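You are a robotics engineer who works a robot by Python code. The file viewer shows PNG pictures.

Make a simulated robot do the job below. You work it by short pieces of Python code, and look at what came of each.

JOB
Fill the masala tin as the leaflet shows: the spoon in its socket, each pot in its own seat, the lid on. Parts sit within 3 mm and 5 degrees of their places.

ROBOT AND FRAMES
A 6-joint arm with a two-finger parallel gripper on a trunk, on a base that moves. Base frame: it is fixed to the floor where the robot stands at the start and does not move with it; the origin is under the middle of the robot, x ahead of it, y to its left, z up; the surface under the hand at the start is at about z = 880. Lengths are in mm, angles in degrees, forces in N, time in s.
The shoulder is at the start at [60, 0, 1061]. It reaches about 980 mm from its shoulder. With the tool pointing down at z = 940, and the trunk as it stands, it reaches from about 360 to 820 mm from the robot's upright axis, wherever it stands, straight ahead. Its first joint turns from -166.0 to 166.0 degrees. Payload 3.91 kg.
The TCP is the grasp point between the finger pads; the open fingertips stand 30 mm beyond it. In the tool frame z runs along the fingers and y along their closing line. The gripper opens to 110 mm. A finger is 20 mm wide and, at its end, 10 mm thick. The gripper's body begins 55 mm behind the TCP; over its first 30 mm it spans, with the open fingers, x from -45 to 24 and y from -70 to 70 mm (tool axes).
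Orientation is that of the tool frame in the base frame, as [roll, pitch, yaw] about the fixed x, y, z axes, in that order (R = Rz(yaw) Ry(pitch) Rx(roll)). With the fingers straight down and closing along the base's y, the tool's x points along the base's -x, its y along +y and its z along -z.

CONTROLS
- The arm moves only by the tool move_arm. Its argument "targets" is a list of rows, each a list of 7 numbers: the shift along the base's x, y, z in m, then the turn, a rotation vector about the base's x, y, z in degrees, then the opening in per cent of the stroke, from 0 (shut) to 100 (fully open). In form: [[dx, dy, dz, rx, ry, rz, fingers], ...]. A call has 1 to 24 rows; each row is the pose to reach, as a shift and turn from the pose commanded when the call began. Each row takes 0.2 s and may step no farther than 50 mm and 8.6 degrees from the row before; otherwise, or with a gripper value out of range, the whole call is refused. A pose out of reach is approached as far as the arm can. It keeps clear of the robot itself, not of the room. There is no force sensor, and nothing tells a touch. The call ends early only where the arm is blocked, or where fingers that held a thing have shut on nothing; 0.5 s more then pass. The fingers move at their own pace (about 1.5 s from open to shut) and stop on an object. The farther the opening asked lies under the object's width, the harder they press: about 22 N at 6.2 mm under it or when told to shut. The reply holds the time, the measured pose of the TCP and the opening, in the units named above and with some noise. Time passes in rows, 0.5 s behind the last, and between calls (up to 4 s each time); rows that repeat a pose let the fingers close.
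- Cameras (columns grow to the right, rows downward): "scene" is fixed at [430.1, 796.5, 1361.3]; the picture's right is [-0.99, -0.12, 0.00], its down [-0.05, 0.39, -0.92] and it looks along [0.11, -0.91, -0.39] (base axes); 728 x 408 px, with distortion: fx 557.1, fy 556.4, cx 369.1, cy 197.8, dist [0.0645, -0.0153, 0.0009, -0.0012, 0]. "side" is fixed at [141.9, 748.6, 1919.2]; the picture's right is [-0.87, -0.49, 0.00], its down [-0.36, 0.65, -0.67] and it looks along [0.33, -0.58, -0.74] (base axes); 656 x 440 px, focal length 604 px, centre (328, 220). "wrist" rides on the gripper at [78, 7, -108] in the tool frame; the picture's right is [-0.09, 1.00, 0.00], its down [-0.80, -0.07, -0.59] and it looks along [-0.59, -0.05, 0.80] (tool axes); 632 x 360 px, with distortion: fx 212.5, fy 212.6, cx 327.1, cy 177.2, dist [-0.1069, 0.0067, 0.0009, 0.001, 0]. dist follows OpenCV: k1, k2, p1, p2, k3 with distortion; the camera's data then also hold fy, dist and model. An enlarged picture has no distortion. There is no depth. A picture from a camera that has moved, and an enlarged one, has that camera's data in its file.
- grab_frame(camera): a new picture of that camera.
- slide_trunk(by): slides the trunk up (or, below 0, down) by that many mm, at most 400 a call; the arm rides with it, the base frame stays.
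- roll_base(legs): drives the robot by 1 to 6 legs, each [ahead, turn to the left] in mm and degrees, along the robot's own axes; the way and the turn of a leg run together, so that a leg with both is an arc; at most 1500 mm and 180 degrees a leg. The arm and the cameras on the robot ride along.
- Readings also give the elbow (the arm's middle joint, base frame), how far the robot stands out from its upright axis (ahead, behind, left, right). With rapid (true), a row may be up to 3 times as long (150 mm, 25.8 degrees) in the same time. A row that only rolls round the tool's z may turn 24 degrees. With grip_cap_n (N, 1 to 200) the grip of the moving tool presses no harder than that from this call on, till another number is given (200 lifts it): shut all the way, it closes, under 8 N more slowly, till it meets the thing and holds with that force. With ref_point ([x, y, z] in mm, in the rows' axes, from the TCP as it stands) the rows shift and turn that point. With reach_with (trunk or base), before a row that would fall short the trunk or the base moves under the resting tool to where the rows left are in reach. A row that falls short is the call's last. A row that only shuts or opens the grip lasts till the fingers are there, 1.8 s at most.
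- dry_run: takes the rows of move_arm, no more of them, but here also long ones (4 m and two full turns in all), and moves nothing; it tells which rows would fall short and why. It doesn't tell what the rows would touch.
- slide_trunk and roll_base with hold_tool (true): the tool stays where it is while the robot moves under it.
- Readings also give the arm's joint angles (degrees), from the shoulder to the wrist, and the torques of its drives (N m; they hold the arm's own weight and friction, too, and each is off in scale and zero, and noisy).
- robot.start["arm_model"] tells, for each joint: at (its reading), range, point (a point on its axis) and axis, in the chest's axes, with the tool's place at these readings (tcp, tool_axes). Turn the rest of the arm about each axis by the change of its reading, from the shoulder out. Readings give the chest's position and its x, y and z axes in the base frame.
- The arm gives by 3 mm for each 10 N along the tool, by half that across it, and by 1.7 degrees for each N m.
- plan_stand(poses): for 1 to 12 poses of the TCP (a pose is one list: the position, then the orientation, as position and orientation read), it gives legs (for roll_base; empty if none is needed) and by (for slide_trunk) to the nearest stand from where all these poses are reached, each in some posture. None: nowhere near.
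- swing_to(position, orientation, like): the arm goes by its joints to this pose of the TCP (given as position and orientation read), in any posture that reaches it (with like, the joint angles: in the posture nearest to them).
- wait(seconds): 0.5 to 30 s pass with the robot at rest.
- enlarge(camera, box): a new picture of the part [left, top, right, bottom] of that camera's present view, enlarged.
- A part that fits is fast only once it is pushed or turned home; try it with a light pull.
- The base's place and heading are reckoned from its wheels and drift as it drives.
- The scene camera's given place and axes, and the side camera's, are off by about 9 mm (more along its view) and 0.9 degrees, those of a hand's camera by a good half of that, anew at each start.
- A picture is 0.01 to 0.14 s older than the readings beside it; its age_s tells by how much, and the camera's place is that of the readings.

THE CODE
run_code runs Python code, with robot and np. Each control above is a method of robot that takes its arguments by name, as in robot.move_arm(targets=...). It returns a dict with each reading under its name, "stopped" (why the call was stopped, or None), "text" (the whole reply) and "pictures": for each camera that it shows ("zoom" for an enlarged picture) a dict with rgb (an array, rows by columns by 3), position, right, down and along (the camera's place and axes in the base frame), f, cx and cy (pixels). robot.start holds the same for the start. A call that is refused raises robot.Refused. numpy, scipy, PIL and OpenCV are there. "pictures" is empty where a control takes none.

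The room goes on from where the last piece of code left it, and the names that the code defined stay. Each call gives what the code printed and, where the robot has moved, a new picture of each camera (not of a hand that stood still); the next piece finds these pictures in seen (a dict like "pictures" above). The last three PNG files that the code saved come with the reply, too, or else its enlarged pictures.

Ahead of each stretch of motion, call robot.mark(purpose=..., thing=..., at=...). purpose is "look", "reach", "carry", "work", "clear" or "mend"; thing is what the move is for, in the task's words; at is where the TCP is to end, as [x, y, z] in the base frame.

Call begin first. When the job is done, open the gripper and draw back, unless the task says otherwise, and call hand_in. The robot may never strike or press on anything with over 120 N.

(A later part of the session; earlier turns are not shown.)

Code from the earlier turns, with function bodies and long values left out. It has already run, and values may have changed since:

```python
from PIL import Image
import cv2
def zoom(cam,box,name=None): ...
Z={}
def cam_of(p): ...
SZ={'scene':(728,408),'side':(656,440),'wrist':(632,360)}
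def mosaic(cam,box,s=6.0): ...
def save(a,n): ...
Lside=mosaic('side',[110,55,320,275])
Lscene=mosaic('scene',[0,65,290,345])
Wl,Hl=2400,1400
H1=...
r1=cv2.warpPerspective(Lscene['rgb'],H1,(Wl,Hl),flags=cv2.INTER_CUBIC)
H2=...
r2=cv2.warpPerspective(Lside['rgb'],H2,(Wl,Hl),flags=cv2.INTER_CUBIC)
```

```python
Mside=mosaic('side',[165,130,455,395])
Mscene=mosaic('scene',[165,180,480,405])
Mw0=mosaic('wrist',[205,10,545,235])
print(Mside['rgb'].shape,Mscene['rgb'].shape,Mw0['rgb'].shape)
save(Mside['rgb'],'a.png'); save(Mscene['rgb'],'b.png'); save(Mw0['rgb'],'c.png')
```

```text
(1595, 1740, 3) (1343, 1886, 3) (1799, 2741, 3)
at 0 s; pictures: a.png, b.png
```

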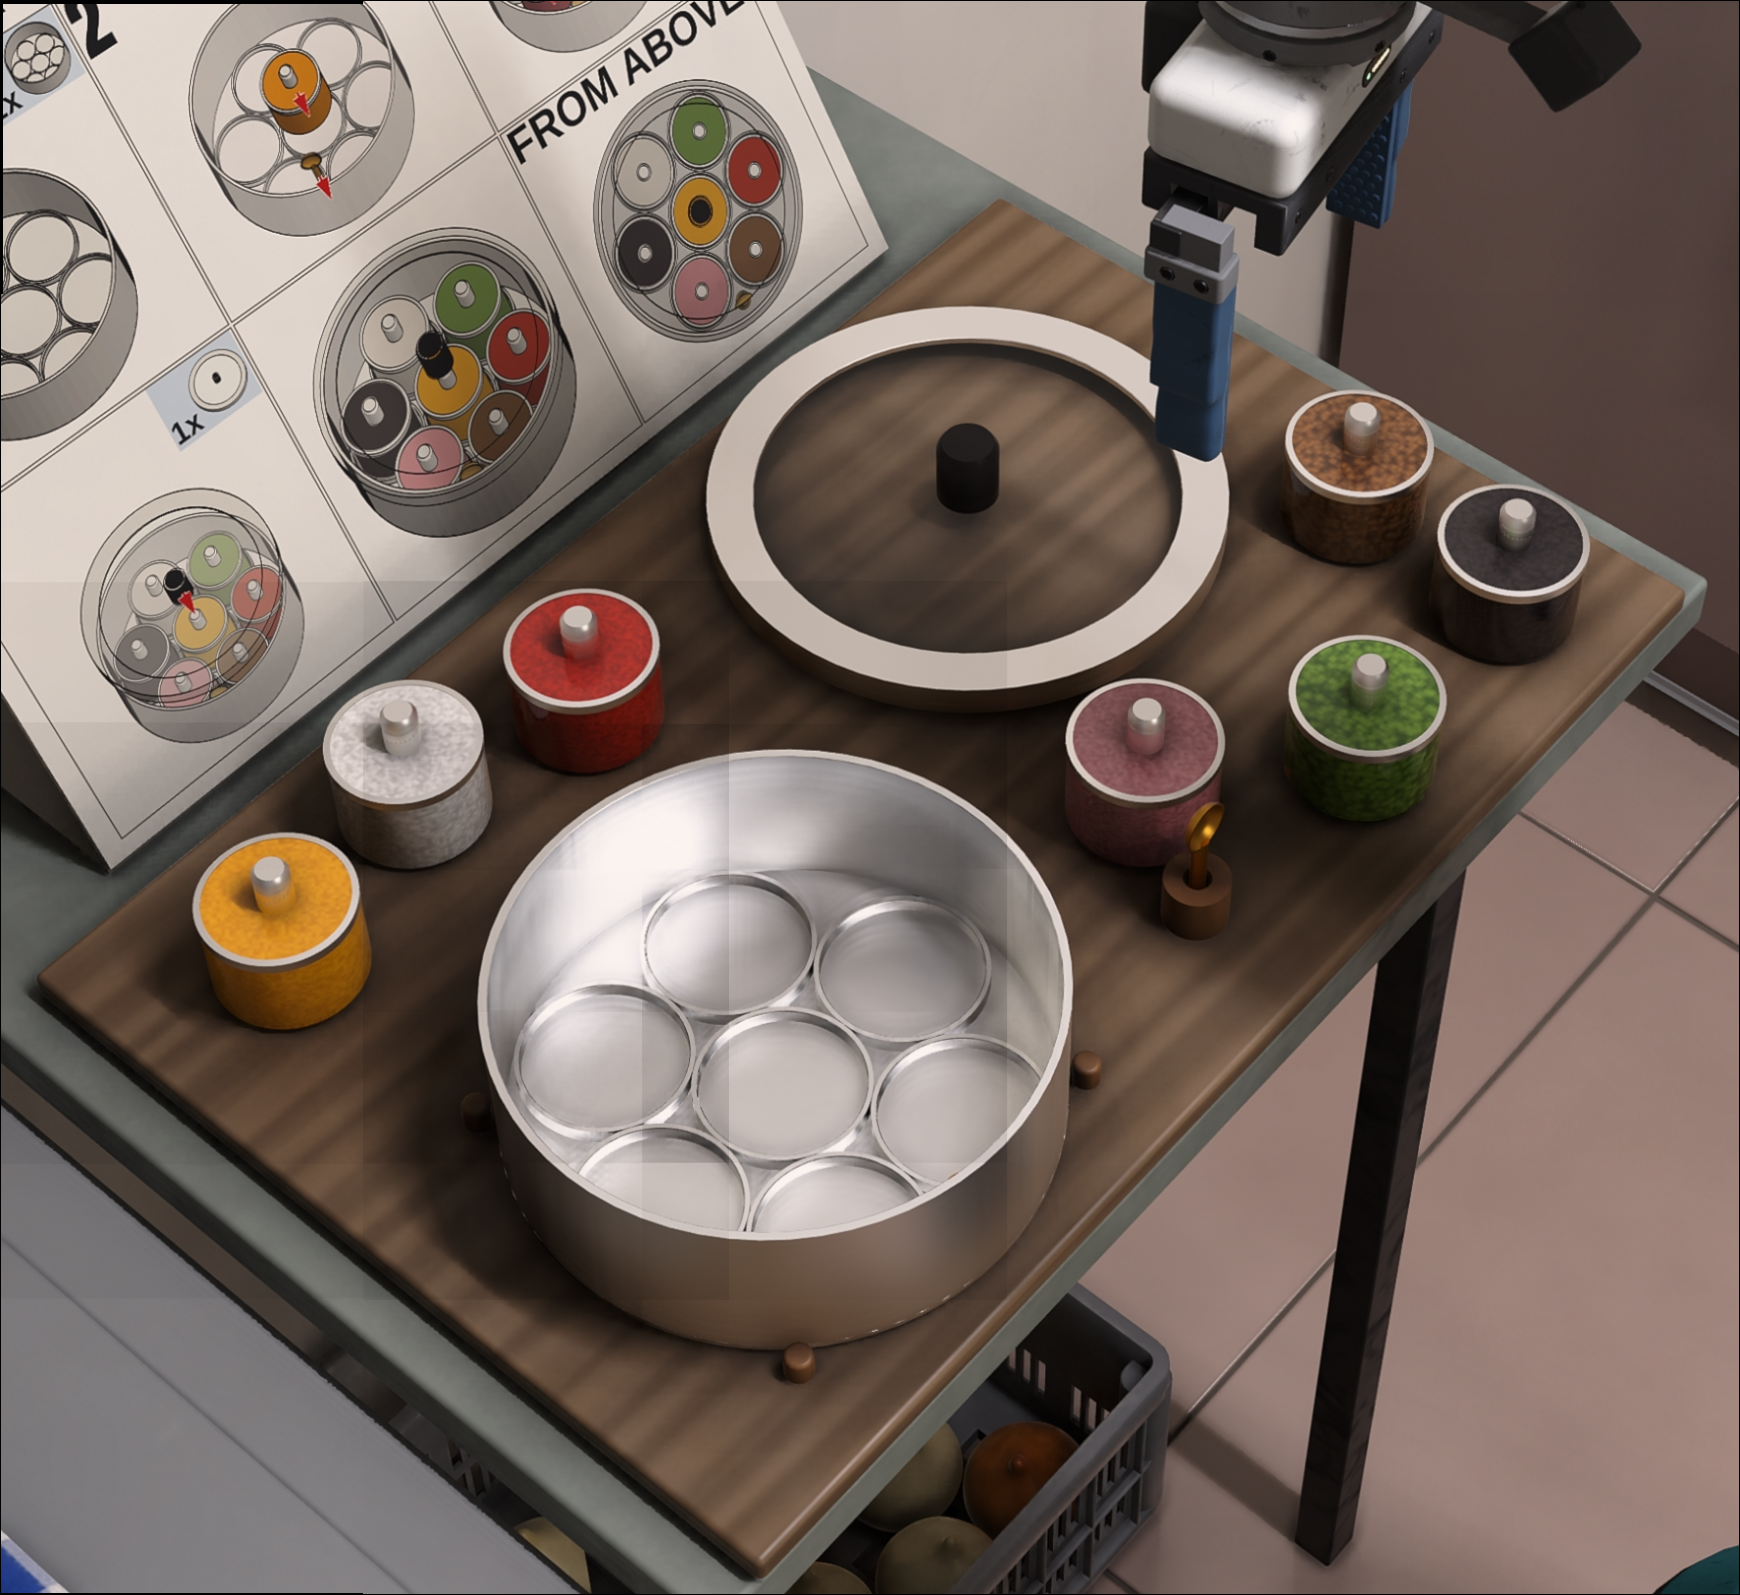

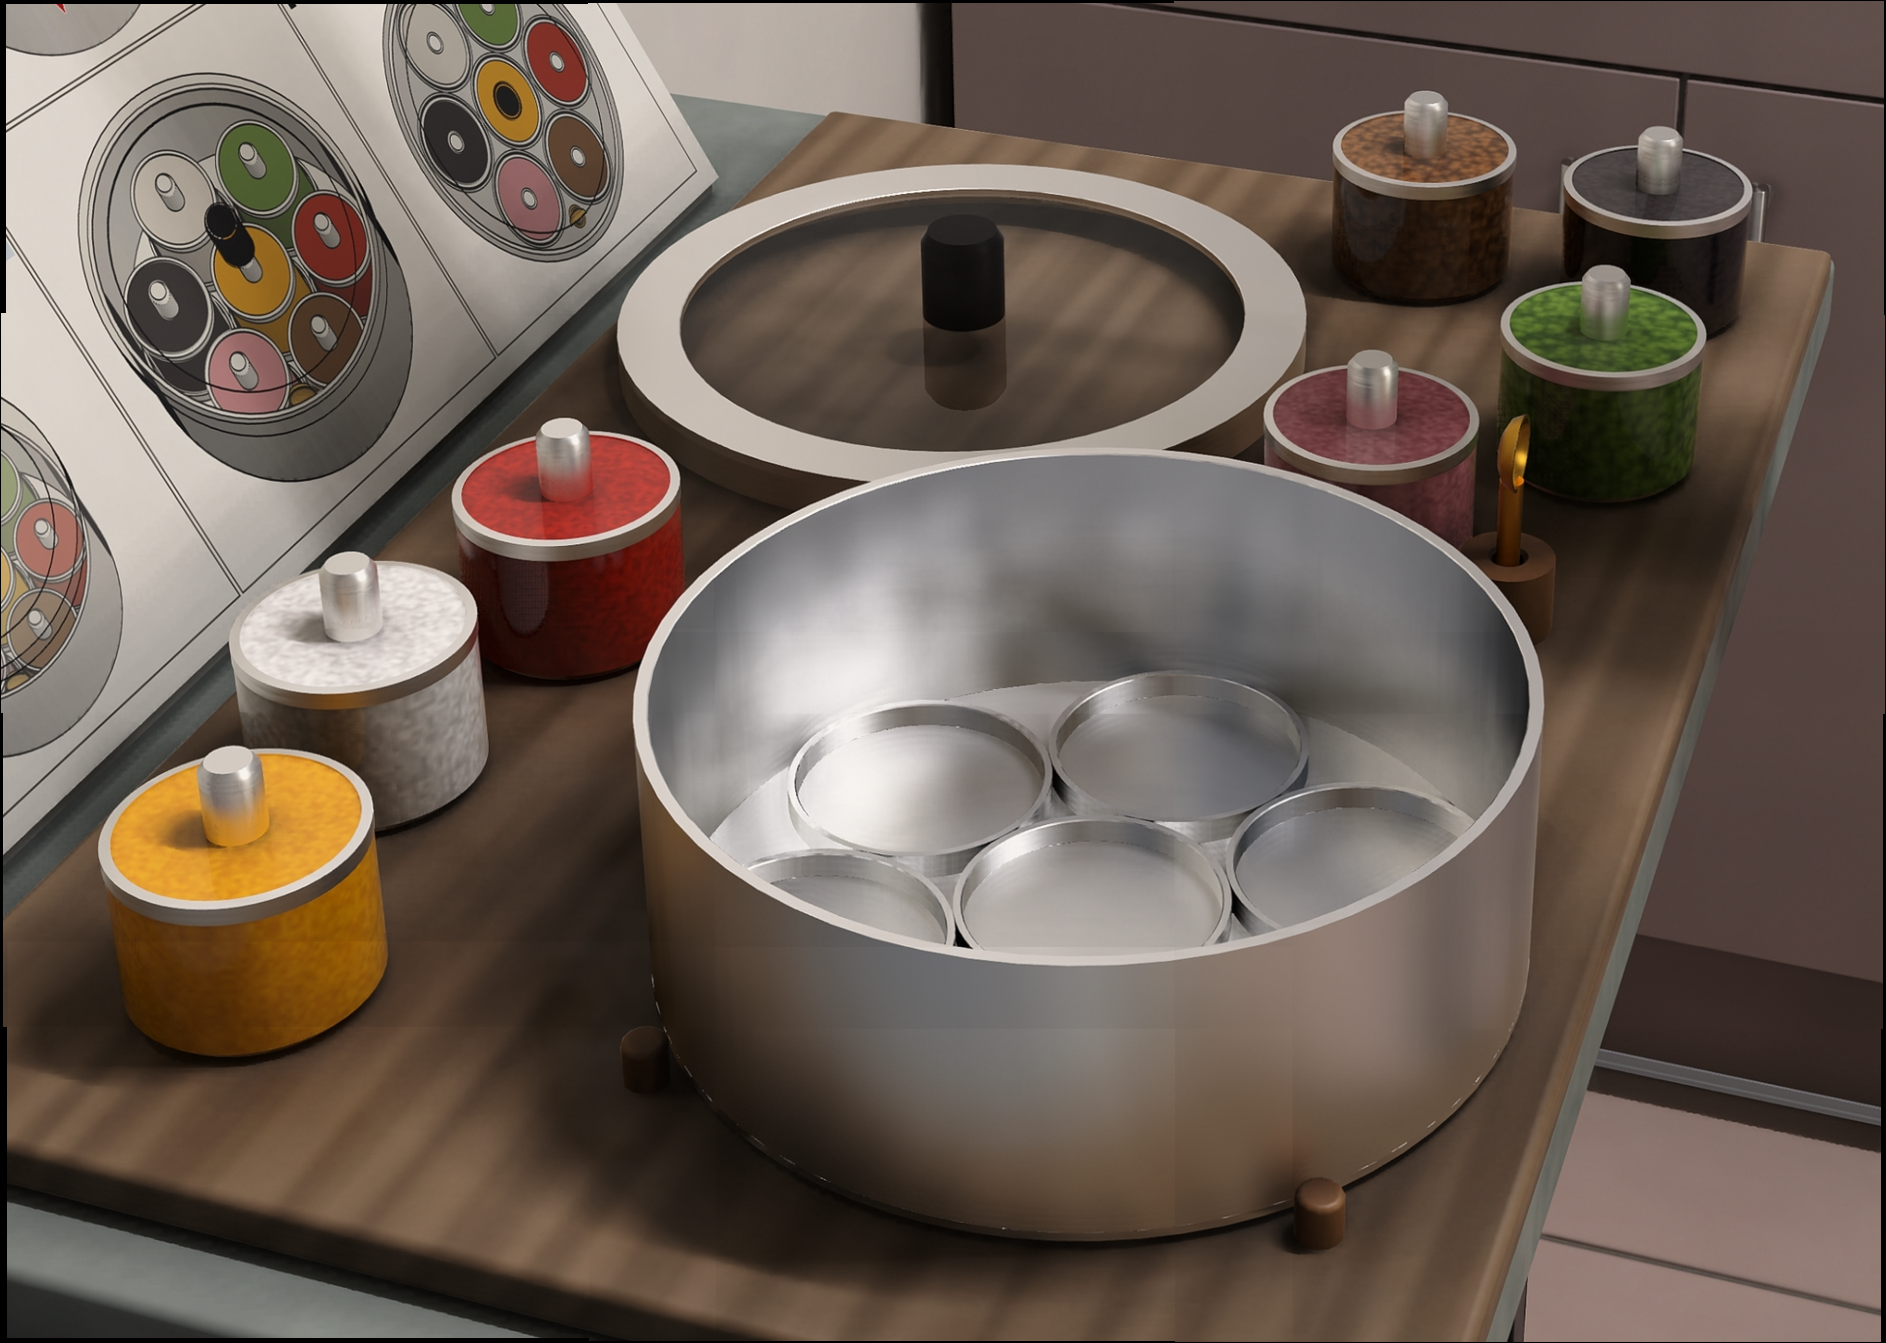

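```python
save(Mw0['rgb'][100:1799,0:1600],'a.png'); save(Mw0['rgb'][300:1799,1200:2741],'b.png')
print({k:v for k,v in Mw0.items() if k!='rgb'})
```

```text
{'C': array([ 387.6,   -9.8, 1250.9]), 'R': array([[ 9.020e-02,  9.959e-01, -8.000e-04],
       [ 8.015e-01, -7.220e-02,  5.936e-01],
       [ 5.911e-01, -5.420e-02, -8.048e-01]]), 'f': 1275.0, 'cx': 895.9566432119206, 'cy': 1370.8547888774458, 'cam': 'wrist'}
at 0 s; pictures: a.png, b.png
```

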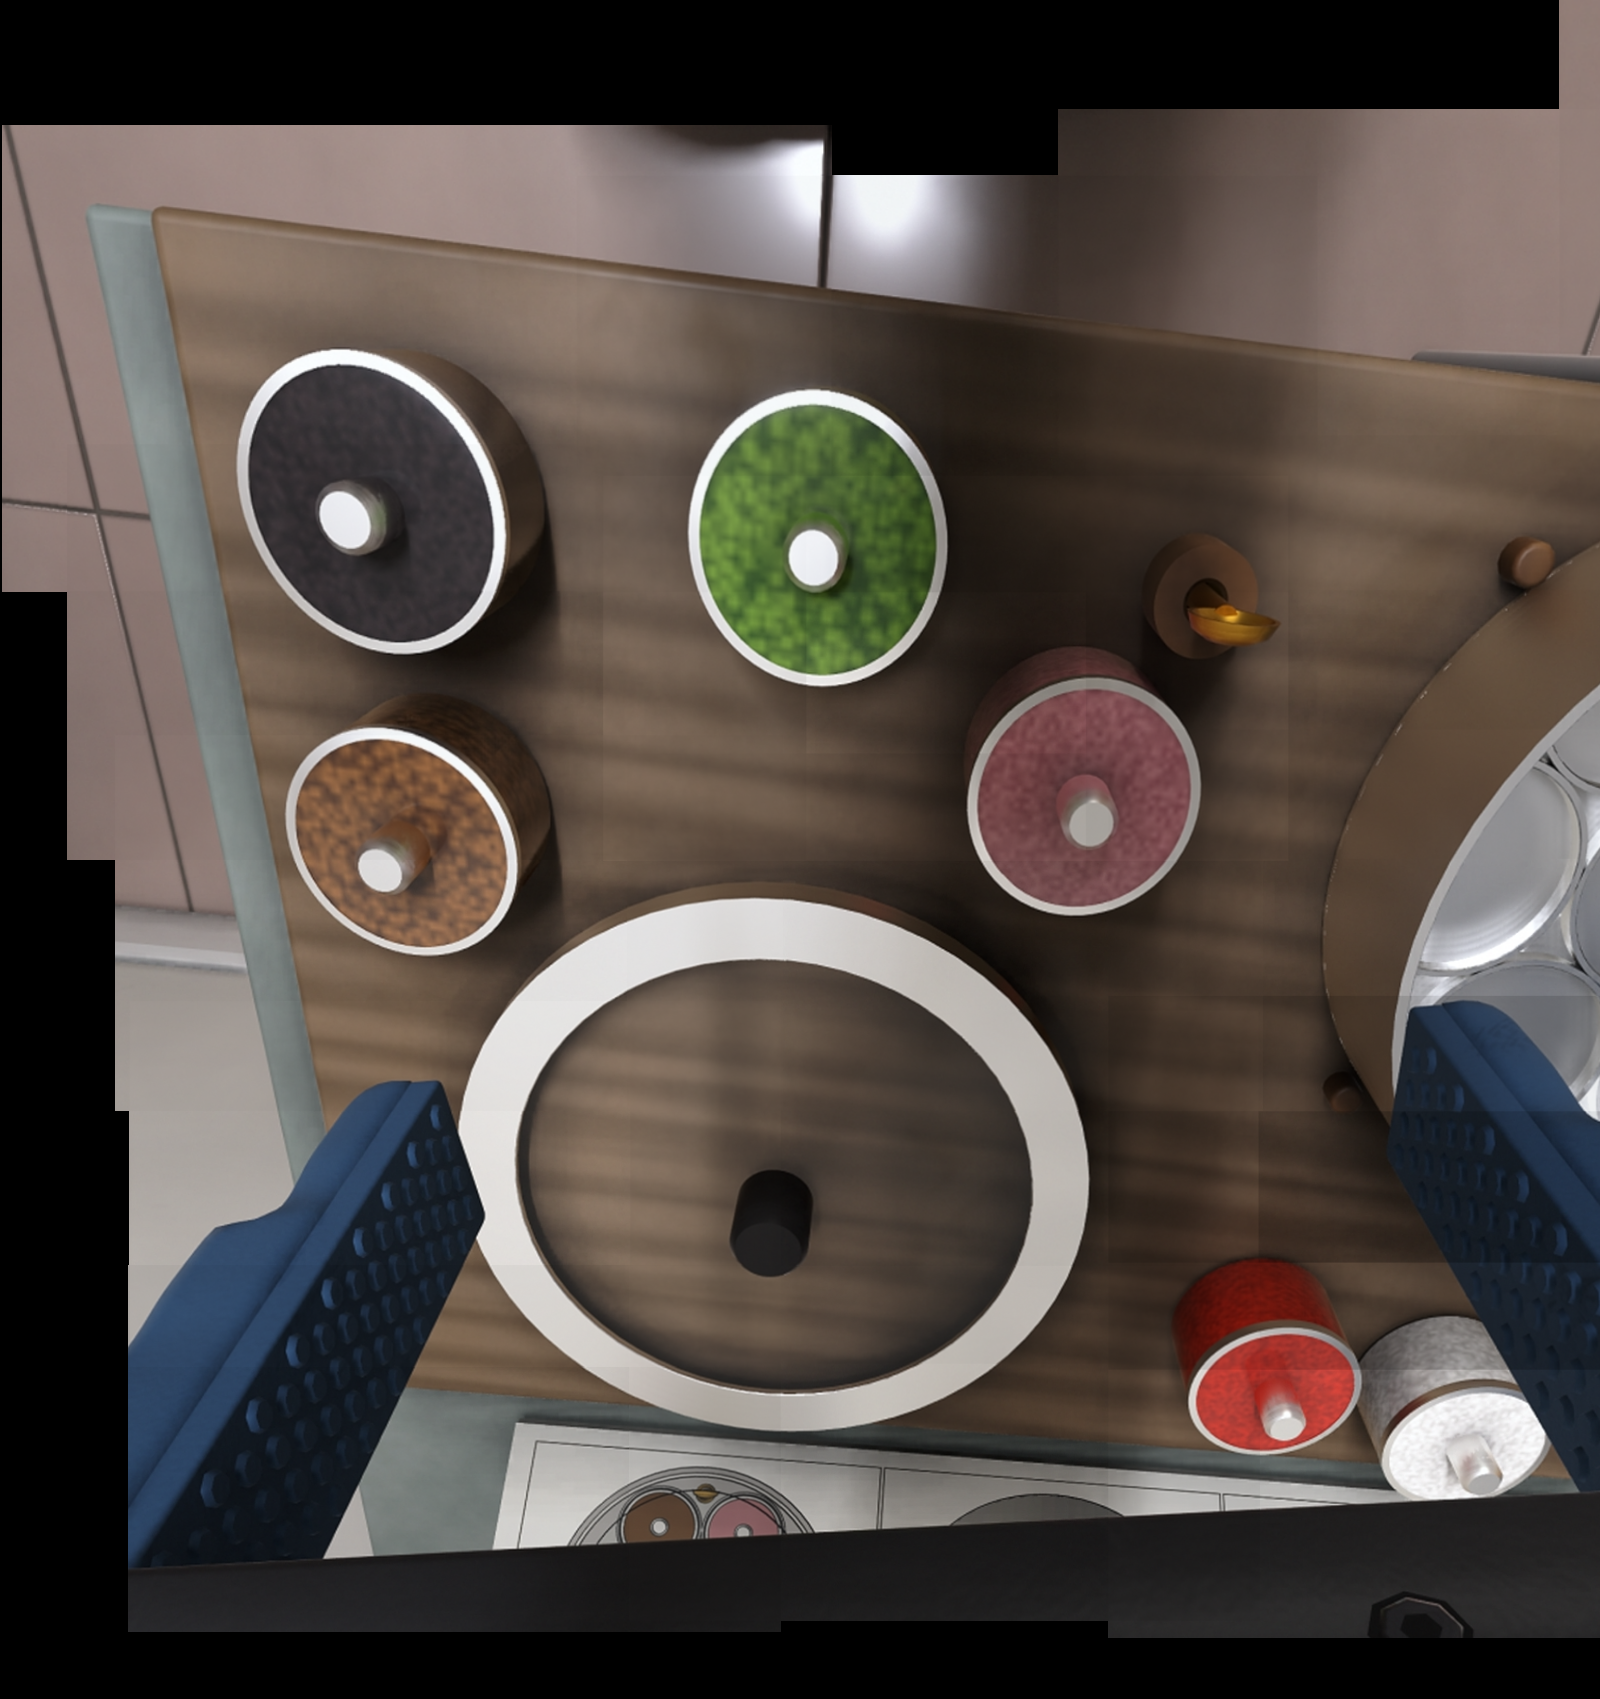

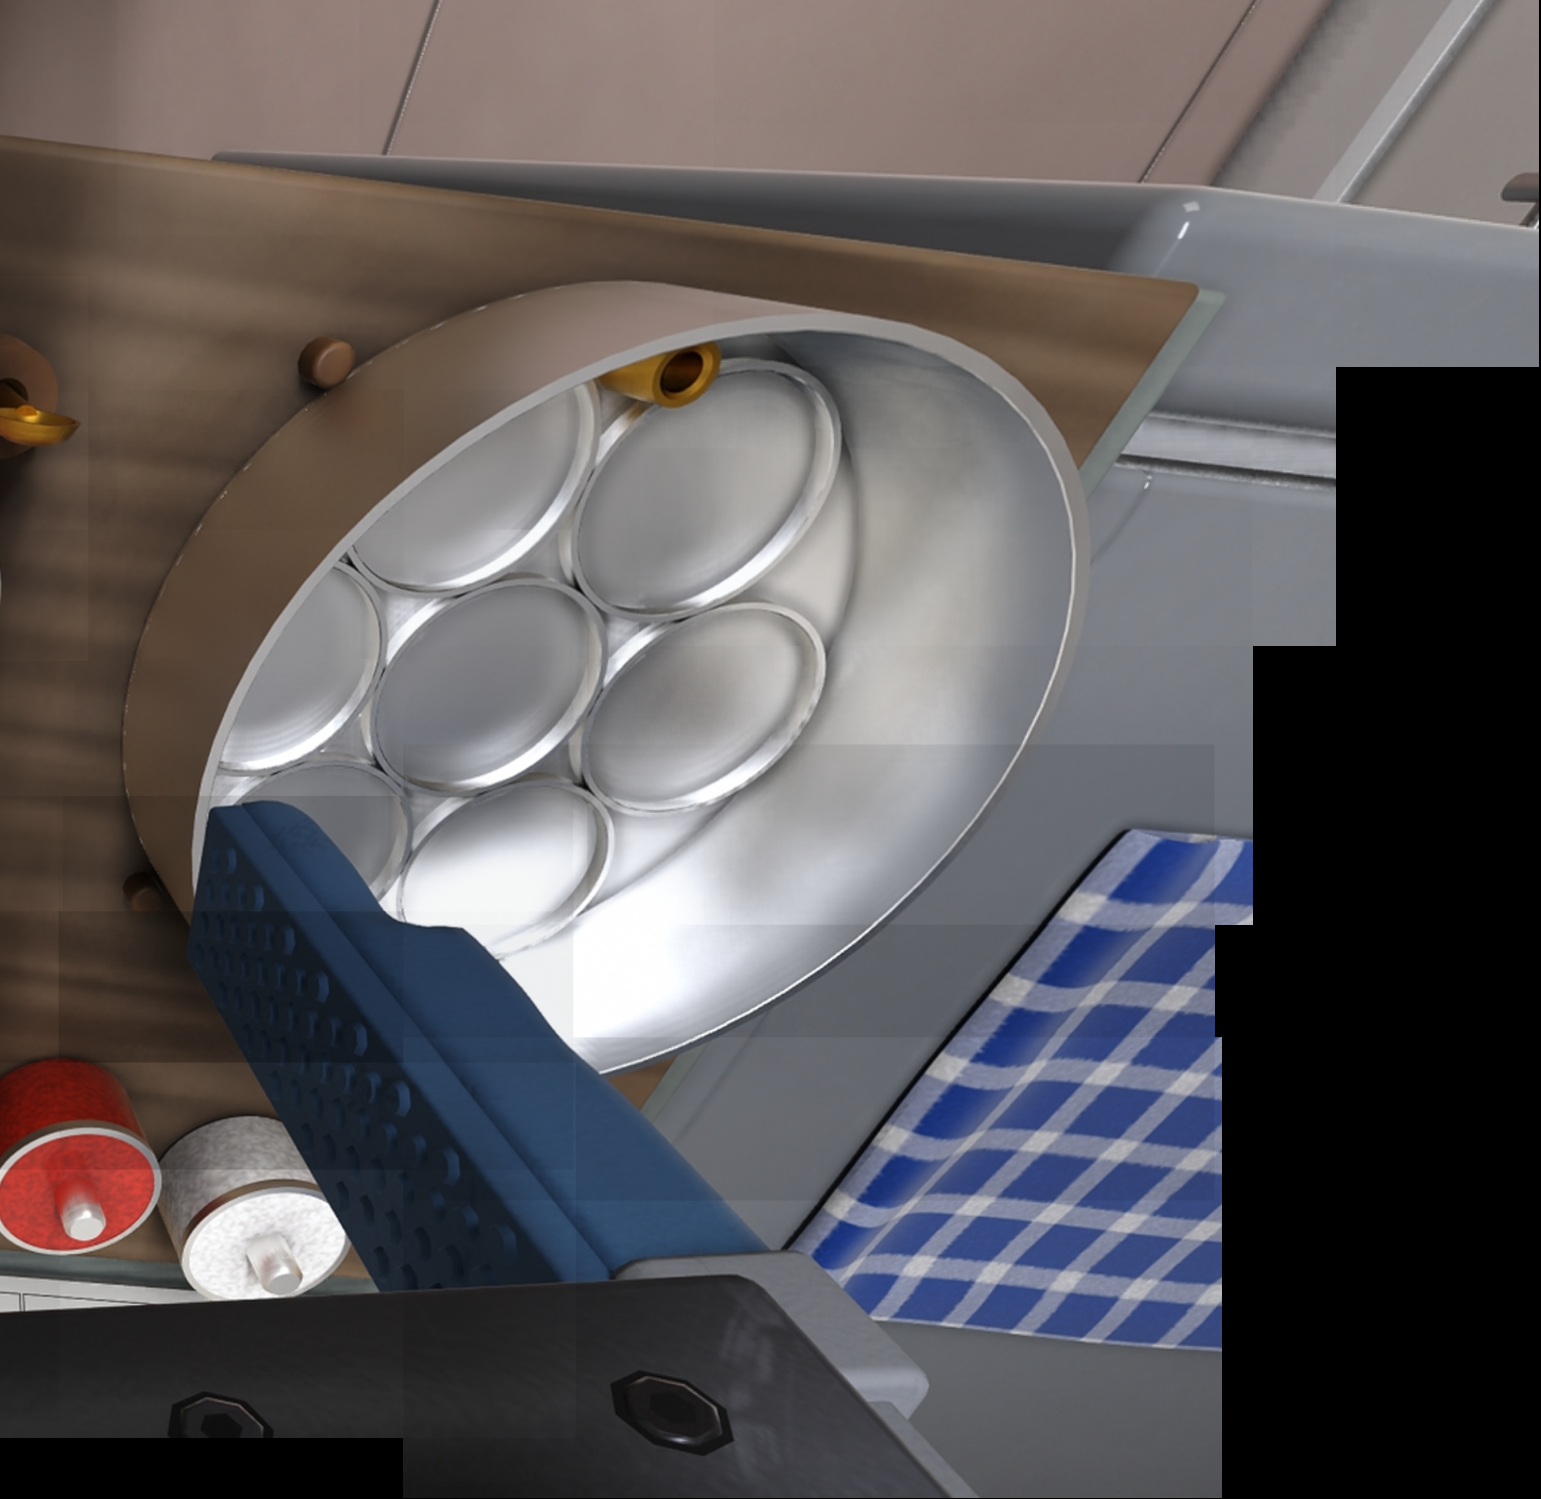

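```python
Gscene=mosaic('scene',[355,20,475,155])
Gside=mosaic('side',[330,115,437,215])
def proj(c,P):
    P=np.atleast_2d(P); q=(P-c['C'])@c['R'].T
    return np.stack([c['f']*q[:,0]/q[:,2]+c['cx'],c['f']*q[:,1]/q[:,2]+c['cy']],1)
def ray(c,uv):
    d=np.array([(uv[0]-c['cx'])/c['f'],(uv[1]-c['cy'])/c['f'],1.0])@c['R']; return d/np.linalg.norm(d)
def onz(c,uv,z):
    d=ray(c,uv); return c['C']+d*(z-c['C'][2])/d[2]
def tri(obs):
    A=np.zeros((3,3));b=np.zeros(3)
    for c,uv in obs:
        d=ray(c,uv);M=np.eye(3)-np.outer(d,d);A+=M;b+=M@c['C']
    P=np.linalg.solve(A,b)
    return P,[float(np.linalg.norm(np.cross(P-c['C'],ray(c,uv)))) for c,uv in obs]
def crop(c,box,k=2,gamma=1.0,grid=50):
    x0,y0,x1,y1=[int(v) for v in box]; x0=max(x0,0);y0=max(y0,0)
    a=c['rgb'][y0:y1,x0:x1]
    a=cv2.resize(a,None,fx=k,fy=k,interpolation=cv2.INTER_CUBIC)
    a=(255*(a/255.)**gamma).astype(np.uint8).copy()
    if grid:
        for x in range((x0//grid+1)*grid,x1,grid):
            cv2.line(a,(int((x-x0)*k),0),(int((x-x0)*k),8),(0,255,0),1); cv2.putText(a,str(x),(int((x-x0)*k)-12,20),0,0.4,(0,255,0),1)
        for y in range((y0//grid+1)*grid,y1,grid):
            cv2.line(a,(0,int((y-y0)*k)),(8,int((y-y0)*k)),(0,255,0),1); cv2.putText(a,str(y),(10,int((y-y0)*k)+4),0,0.4,(0,255,0),1)
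    return a
np.set_printoptions(precision=2,suppress=True,linewidth=150)
K={'side':dict(yellow=(269,868),white=(397,712),red=(577,618),pink=(1146,710),green=(1371,665),brown=(1362,413),black=(1518,509),lid=(967,444)),
'scene':dict(yellow=(229,759),white=(347,563),red=(562,428),pink=(1372,359),green=(1605,273),brown=(1425,98),black=(1660,134),lid=(961,230)),
'w0':dict(black=(344,620),green=(813,658),brown=(379,970),pink=(1091,923),red=(1286,1526),white=(1486,1579),lid=(768,1349))}
V={'side':Mside,'scene':Mscene,'w0':Mw0}
for n in K['side']:
    print(n,*[np.array(v) for v in tri([(V[k],K[k][n]) for k in K if n in K[k]])])
save(crop(Gscene,[150,100,600,800],2,0.6),'a.png'); save(crop(Gside,[100,50,500,600],2.5,0.6),'b.png')
```

```text
yellow [702.93 232.47 956.52] [4.1 4.1]
white [705.57 155.19 956.31] [4.83 4.95 0.64]
red [675.07  88.32 956.75] [5.34 5.08 1.09]
pink [479.95  27.36 956.95] [4.92 3.36 1.95]
green [420.97 -28.49 957.8 ] [5.34 3.41 2.52]
brown [ 474.75 -134.1   962.29] [6.24 4.35 2.34]
black [ 405.63 -119.05  960.64] [5.94 3.45 2.86]
lid [603.72 -66.1  941.81] [6.12 5.94 1.78]
at 0 s; pictures: a.png, b.png
```

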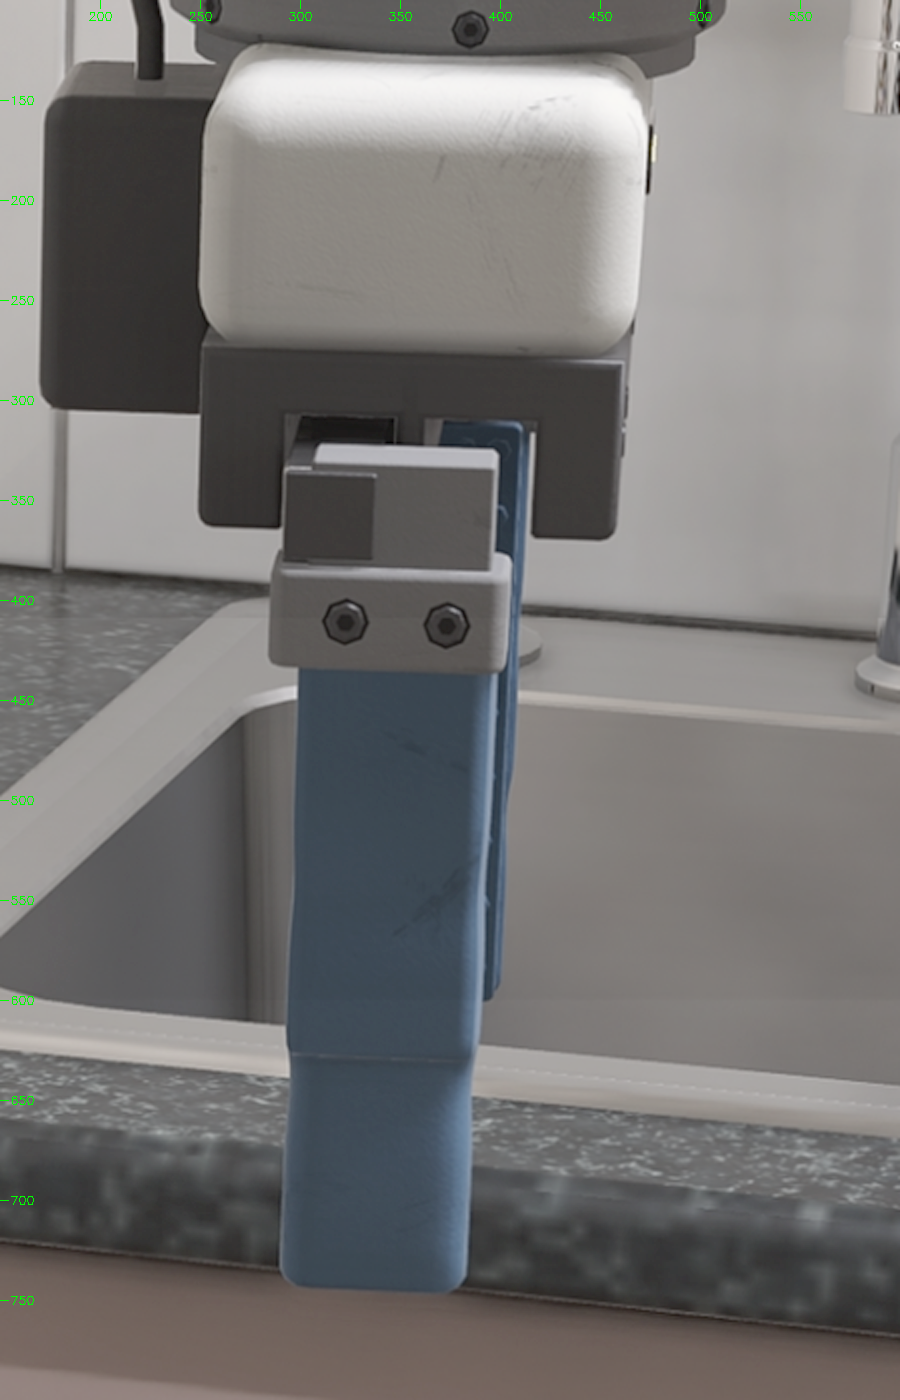

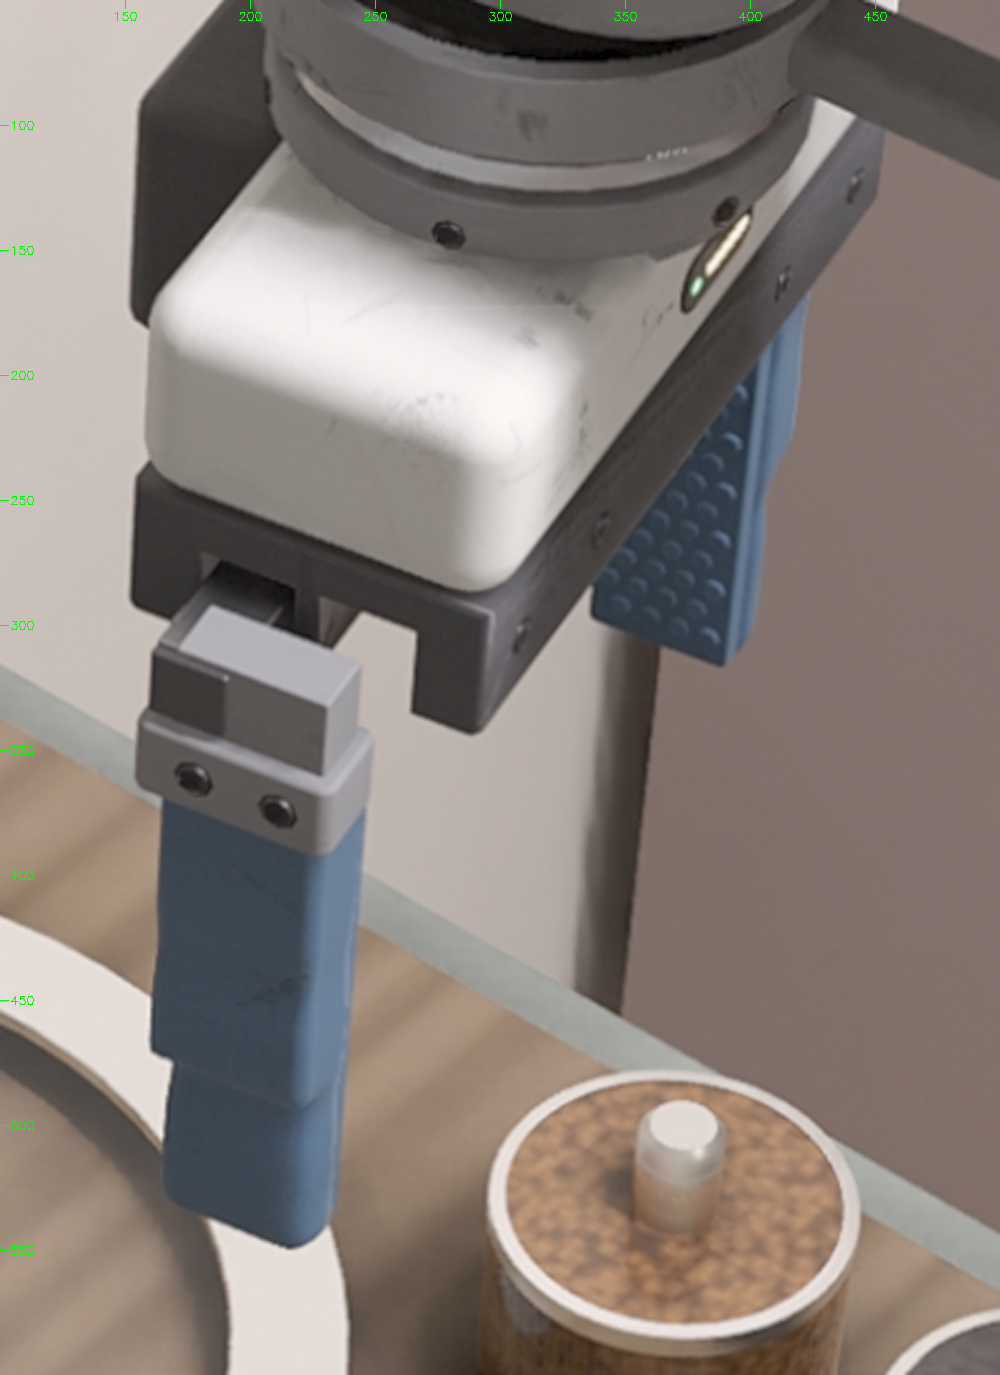

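```python
save(crop(Mw0,[200,1120,560,1560],2.5,0.5),'a.png'); save(crop(Mw0,[1340,1060,1700,1500],2.5,0.5),'b.png')
Fw0=mosaic('wrist',[165,205,510,355])
save(crop(Fw0,[0,0,Fw0['rgb'].shape[1],Fw0['rgb'].shape[0]],0.7,0.6,100),'c.png')
r=robot.grab_frame(camera='wrist'); print(r['text']); print({a:b for a,b in r['pictures']['wrist'].items() if a!='rgb'})
```

```text
taken
{'position': array([ 387.6,   -9.8, 1250.9]), 'right': array([ 0.09,  1.  , -0.  ]), 'down': array([ 0.8 , -0.07,  0.59]), 'along': array([ 0.59, -0.05, -0.8 ]), 'f': 212.5, 'cx': 327.1, 'cy': 177.2, 'fy': 212.6, 'dist': array([-0.11,  0.01,  0.  ,  0.  ,  0.  ]), 'model': 'radial', 'age_s': 0.031}
at 0 s; pictures: a.png, b.png, c.png
```

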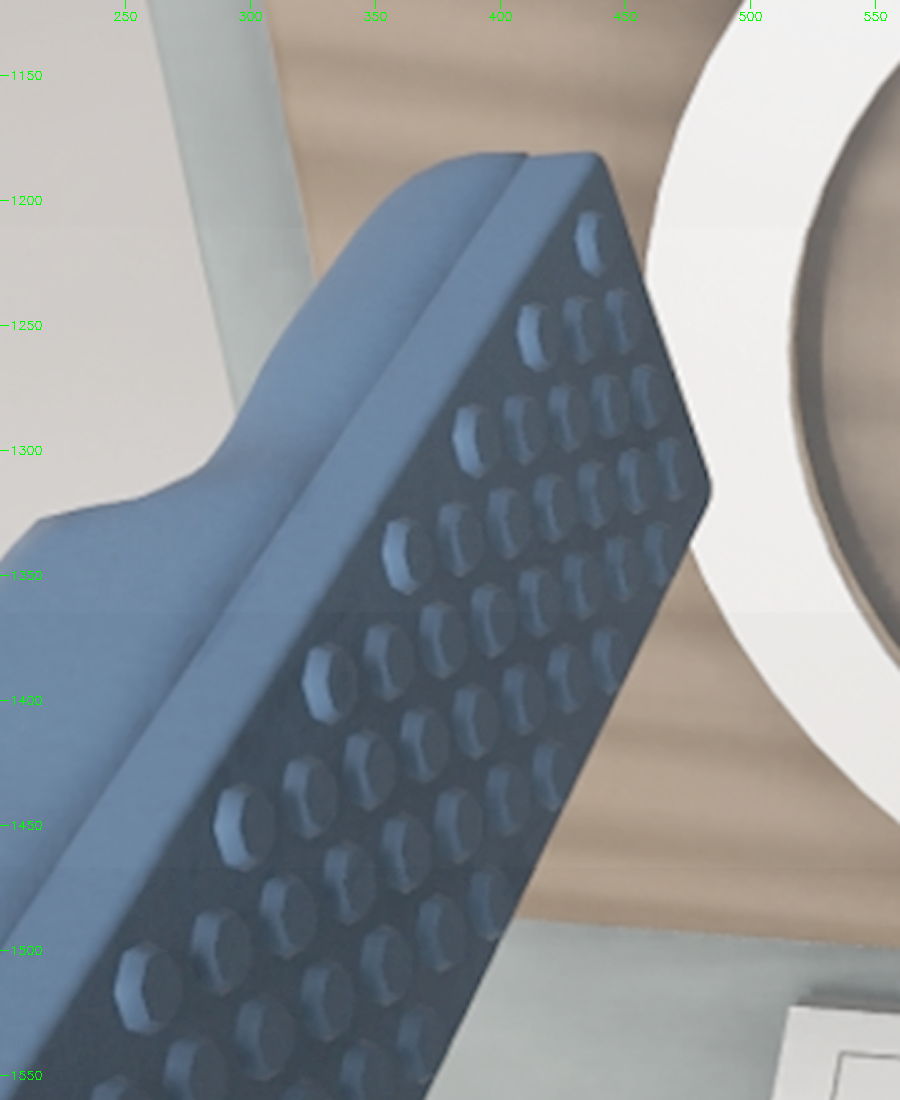

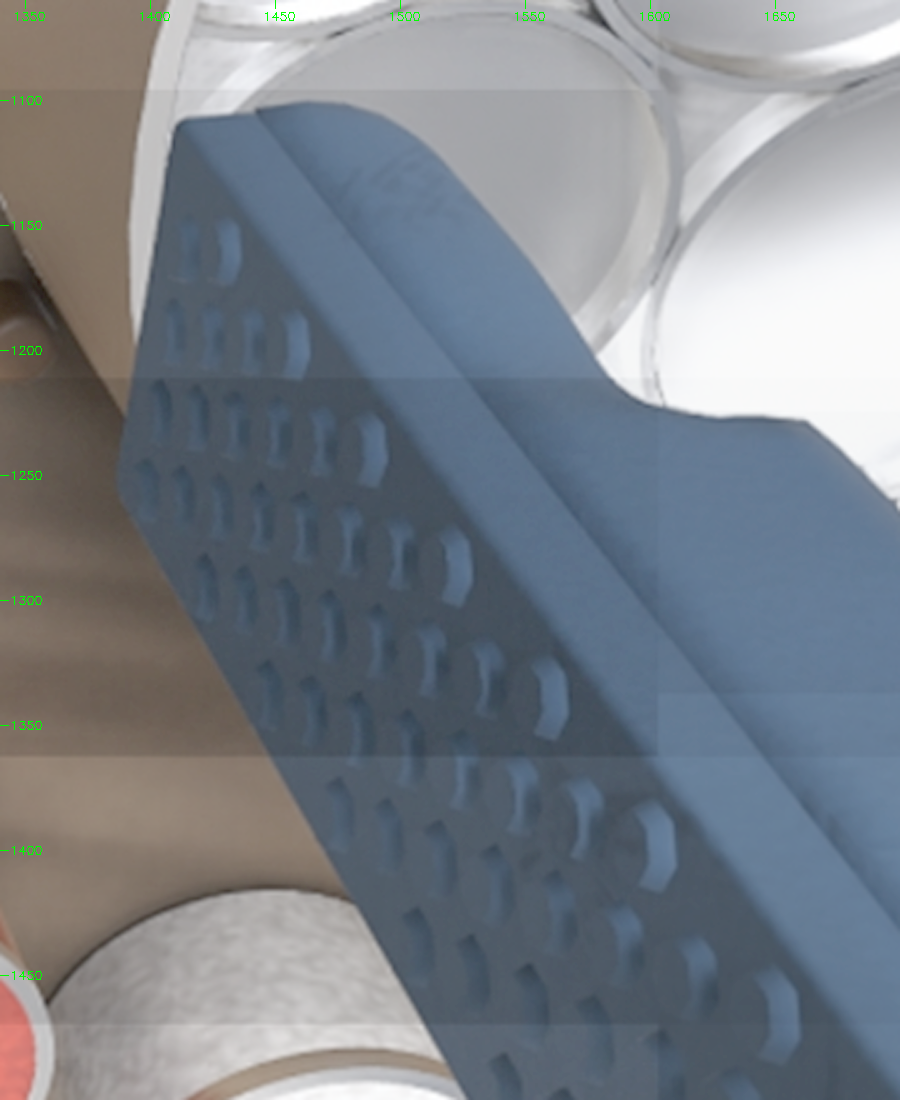

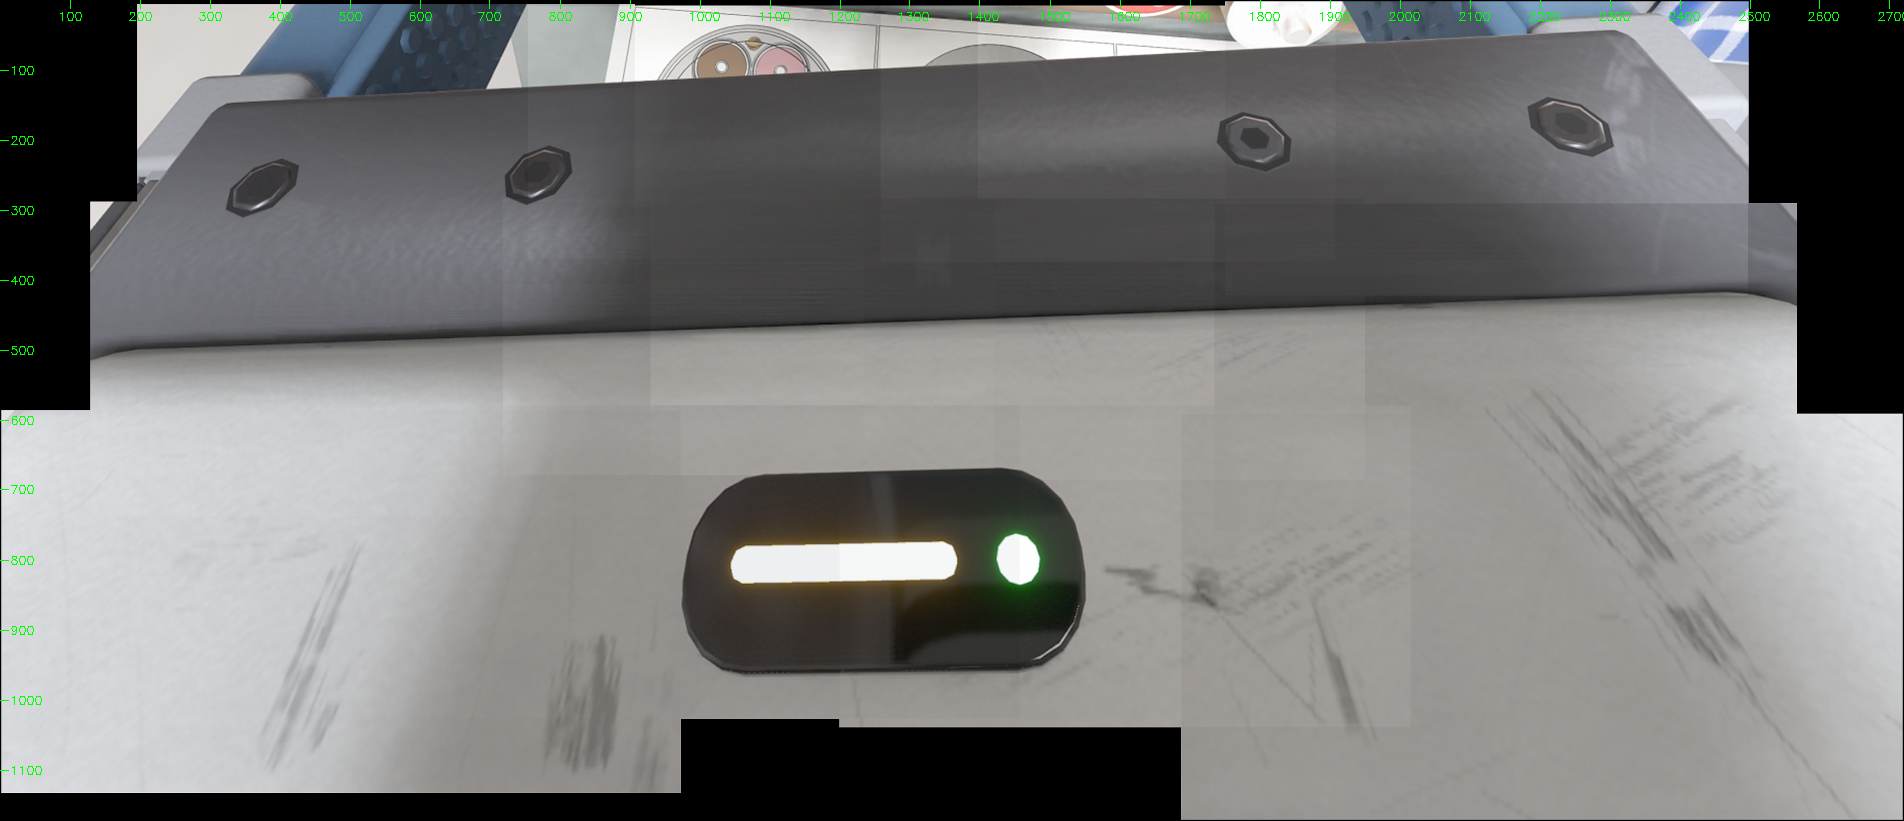

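```python
from scipy.spatial.transform import Rotation as Rot
from scipy.optimize import least_squares
from scipy.ndimage import map_coordinates, gaussian_filter
def rv(v): return cv2.Rodrigues(np.radians(np.array(v,float)))[0]
def orth(R):
    u,s,vt=np.linalg.svd(R); return u@vt
def Rrpy(o): return Rot.from_euler('xyz',o,degrees=True).as_matrix()
POTS=['yellow','white','red','pink','green','brown','black']
# stations: robot at rest
ST={0:dict(p=np.array(robot.start['position']),R=Rrpy(robot.start['orientation']),C=Mw0['C'],Rc=orth(Mw0['R']),w=109.9)}
def mount():
    t=np.mean([s['R'].T@(s['C']-s['p']) for s in ST.values()],0)
    R=orth(np.mean([s['Rc']@s['R'] for s in ST.values()],0))  # rows: cam axes in tool
    return t,R
MT,MR=mount()
P={};PRI={}
def par(n,v,s=None):
    P[n]=np.atleast_1d(np.array(v,float))
    if s is not None: PRI[n]=(P[n].copy(),np.broadcast_to(np.array(s,float),P[n].shape).copy())
par('side',np.zeros(6),[6,6,10,.6,.6,.6]);par('scene',np.zeros(6),[6,6,10,.6,.6,.6]);par('wrist',np.zeros(6),[3.5,3.5,5,.35,.35,.35])
par('st0',np.zeros(6),[.3,.3,.3,.03,.03,.03])
def tool(P,i):
    s=ST[i]; R=s['Rc'].T@MR; p=s['C']-R@MT; d=P['st%d'%i]
    return p+d[:3],rv(d[3:])@R
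def cor(P,v):
    d=P[v['cam']]
    if v['cam']=='wrist':
        p,R=tool(P,v['st']); C=p+R@MT; Rc=MR@R.T
    else: C=v['C'];Rc=v['Ro']
    return dict(C=C+d[:3]@Rc,R=rv(d[3:])@Rc,f=v['f'],cx=v['cx'],cy=v['cy'],rgb=v['rgb'])
V={}
def addview(n,m,st):
    m['st']=st; m['Ro']=orth(m['R']); V[n]=m
for n,m in dict(side=Mside,scene=Mscene,w0=Mw0,Gside=Gside,Gscene=Gscene,Fw0=Fw0,Lside=Lside,Lscene=Lscene).items(): addview(n,m,0)
PT=[] # (view,fun,uv,sigma)
for n in POTS:
    X=tri([(V[k],K[k][n]) for k in K if n in K[k]])[0]; par(n,X[:2])
    for k in K:
        if n in K[k]: PT.append((k,lambda P,n=n:np.r_[P[n],P['zknob']],K[k][n],2))
par('zknob',958); par('lid',[603.7,-66]); par('zlidknob',942)
for k in K: PT.append((k,lambda P:np.r_[P['lid'],P['zlidknob']],K[k]['lid'],3))
def tp(P,i,x):
    p,R=tool(P,i); return p+R@np.array(x,float)
par('pad',[10,55,30],[.7,.5,.5]); par('scr',[24,52,30,-63],10); par('led',[24,8,-88],10); par('fs',[5.5,75,-45],10); par('fl',[8,30,-110],20)
for sx,sy,uv in [(1,-1,(440,1180)),(-1,-1,(486,1317)),(1,1,(1411,1107)),(-1,1,(1386,1255))]:
    PT.append(('w0',lambda P,sx=sx,sy=sy:tp(P,0,P['pad']*[sx,sy,1]),uv,2))
for sx,sy,uv in [(1,-1,(389.6,316.8)),(-1,-1,(336,296.4))]:
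    PT.append(('Gside',lambda P,sx=sx,sy=sy:tp(P,0,P['pad']*[sx,sy,1]),uv,1.5))
for j,s,a,b in [(1,-1,(374.6,267.5),(442,124.4)),(2,-1,(769,250),(413.2,163.2)),(2,1,(1792,202.5),(340.4,261.6)),(1,1,(2243.5,180.5),(308.4,304.4))]:
    f=lambda P,j=j,s=s:tp(P,0,[P['scr'][0],s*P['scr'][j],P['scr'][3]])
    PT.append(('Fw0',f,a,3));PT.append(('Gside',f,b,1.5))
f=lambda P:tp(P,0,P['led']); PT+= [('Fw0',f,(1454.3,798.6),3),('Gside',f,(378.4,164.8),1)]
for s,a,b in [(-1,(177.2,361.2),(322.5,411)),(1,(211.2,374.8),(373,413))]:
    f=lambda P,s=s:tp(P,0,P['fs']*[s,1,1]); PT+=[('Gside',f,a,1),('Gscene',f,b,1)]
f=lambda P:tp(P,0,P['fl']); PT+=[('Gside',f,(279.6,144),1),('Gscene',f,(385,114.5),1)]
for i,obs in enumerate([[('Lscene',(1224,133)),('Lside',(928,107))],[('Lscene',(1651,856)),('Lside',(1198,695)),('w0',(536,1542))],[('Lscene',(862,1590)),('Lside',(452,1289))],[('Lscene',(914,844)),('Lside',(562,776))],[('Lscene',(1212,652)),('Lside',(827,584))]]):
    par('L%d'%i,tri([(V[k],uv) for k,uv in obs])[0])
    for k,uv in obs: PT.append((k,lambda P,i=i:P['L%d'%i],uv,1.5))
EDG={} # (view,circle name)->uv array
CIR={} # name->fun(P)->(x,y,z,r)
def circ_res(c,cir,uv):
    x,y,z,r=cir
    def g(uv):
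        d=np.c_[(uv[:,0]-c['cx'])/c['f'],(uv[:,1]-c['cy'])/c['f'],np.ones(len(uv))]@c['R']
        X=c['C'][:2]+d[:,:2]*((z-c['C'][2])/d[:,2])[:,None]
        return np.hypot(X[:,0]-x,X[:,1]-y)-r
    e=g(uv); return e/np.hypot(g(uv+[1,0])-e,g(uv+[0,1])-e)
def solve(free=None,verbose=True):
    names=list(P) if free is None else list(free); idx=np.cumsum([0]+[len(P[n]) for n in names])
    def un(x):
        Q=dict(P); Q.update({n:x[idx[i]:idx[i+1]] for i,n in enumerate(names)}); return Q
    def res(x):
        Q=un(x); cs={k:cor(Q,v) for k,v in V.items()}
        r=[(proj(cs[k],f(Q))[0]-uv)/s for k,f,uv,s in PT]
        r+=[circ_res(cs[k],CIR[n](Q),uv)/1.5 for (k,n),uv in EDG.items()]
        r+=[(Q[n]-m)/s for n,(m,s) in PRI.items()]
        return np.concatenate(r)
    x0=np.concatenate([P[n] for n in names])
    def jac(x):
        r0=res(x); return np.stack([(res(x+1e-4*e)-r0)/1e-4 for e in np.eye(len(x))],1)
    x=x0.copy()
    for it in range(5):
        J=jac(x); r=res(x); dx=np.zeros_like(x)
        for _ in range(6):
            w=1/np.sqrt(1+((r+J@dx)/1.5)**2); A=J.T@(J*w[:,None])+1e-8*np.eye(len(x)); dx=-np.linalg.solve(A,J.T@(w*r))
        x+=dx
        if np.abs(dx).max()<0.05: break
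    P.update(un(x)); sd=np.sqrt(np.diag(np.linalg.inv(A)))
    global SD; SD={n:sd[idx[i]:idx[i+1]] for i,n in enumerate(names)}
    if verbose: print('rms',np.sqrt(np.mean(res(x)**2)),'it',it)
def show(ns=None):
    for n in (ns or P): print(n,P[n],'+-',SD.get(n))
solve(); show()
for k,f,uv,s in PT:
    e=proj(cor(P,V[k]),f(P))[0]-uv
    if np.abs(e).max()>2: print(k,uv,e)
```

```text
rms 0.34736809788627165 it 2
side [ 1.29  0.84 -2.65 -0.17  0.27  0.39] +- [2.59 2.82 7.08 0.13 0.13 0.12]
scene [-4.28 -0.86 15.54  0.81 -0.05  0.41] +- [1.81 2.29 5.26 0.15 0.13 0.12]
wrist [-1.32 -2.52  6.84  0.23  0.28  0.4 ] +- [0.19 0.5  1.06 0.14 0.09 0.08]
st0 [-0.01  0.01  0.    0.   -0.   -0.  ] +- [0.3  0.3  0.3  0.03 0.03 0.03]
yellow [708.11 229.2 ] +- [1.89 1.74]
white [710.74 152.59] +- [1.87 1.27]
red [680.78  85.18] +- [1.68 0.96]
pink [485.2   22.74] +- [0.7 0.6]
green [426.33 -34.33] +- [0.66 0.58]
brown [ 482.11 -144.74] +- [0.75 1.08]
black [ 411.48 -128.25] +- [0.7  0.98]
zknob [946.7] +- [1.57]
lid [611.43 -72.64] +- [1.47 1.19]
zlidknob [928.79] +- [2.04]
pad [ 9.71 55.57 29.93] +- [0.14 0.38 0.49]
scr [ 23.32  45.98  25.19 -63.52] +- [0.4  0.43 0.25 0.87]
led [ 24.78   6.5  -87.45] +- [0.5  0.16 0.94]
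fs [  5.54  71.24 -47.62] +- [0.13 1.03 0.95]
fl [   4.19   32.07 -105.35] +- [0.29 1.04 1.11]
L0 [ 850.46 -206.45 1118.68] +- [2.95 2.38 1.7 ]
L1 [ 721.88 -182.97  889.98] +- [2.17 1.64 2.38]
L2 [795.72 213.5  888.76] +- [2.66 2.11 2.42]
L3 [ 835.46   69.72 1003.31] +- [2.73 1.66 1.68]
L4 [ 810.7   -62.46 1004.27] +- [2.63 1.79 1.82]
at 0 s; pictures: none, as the robot has not moved
```

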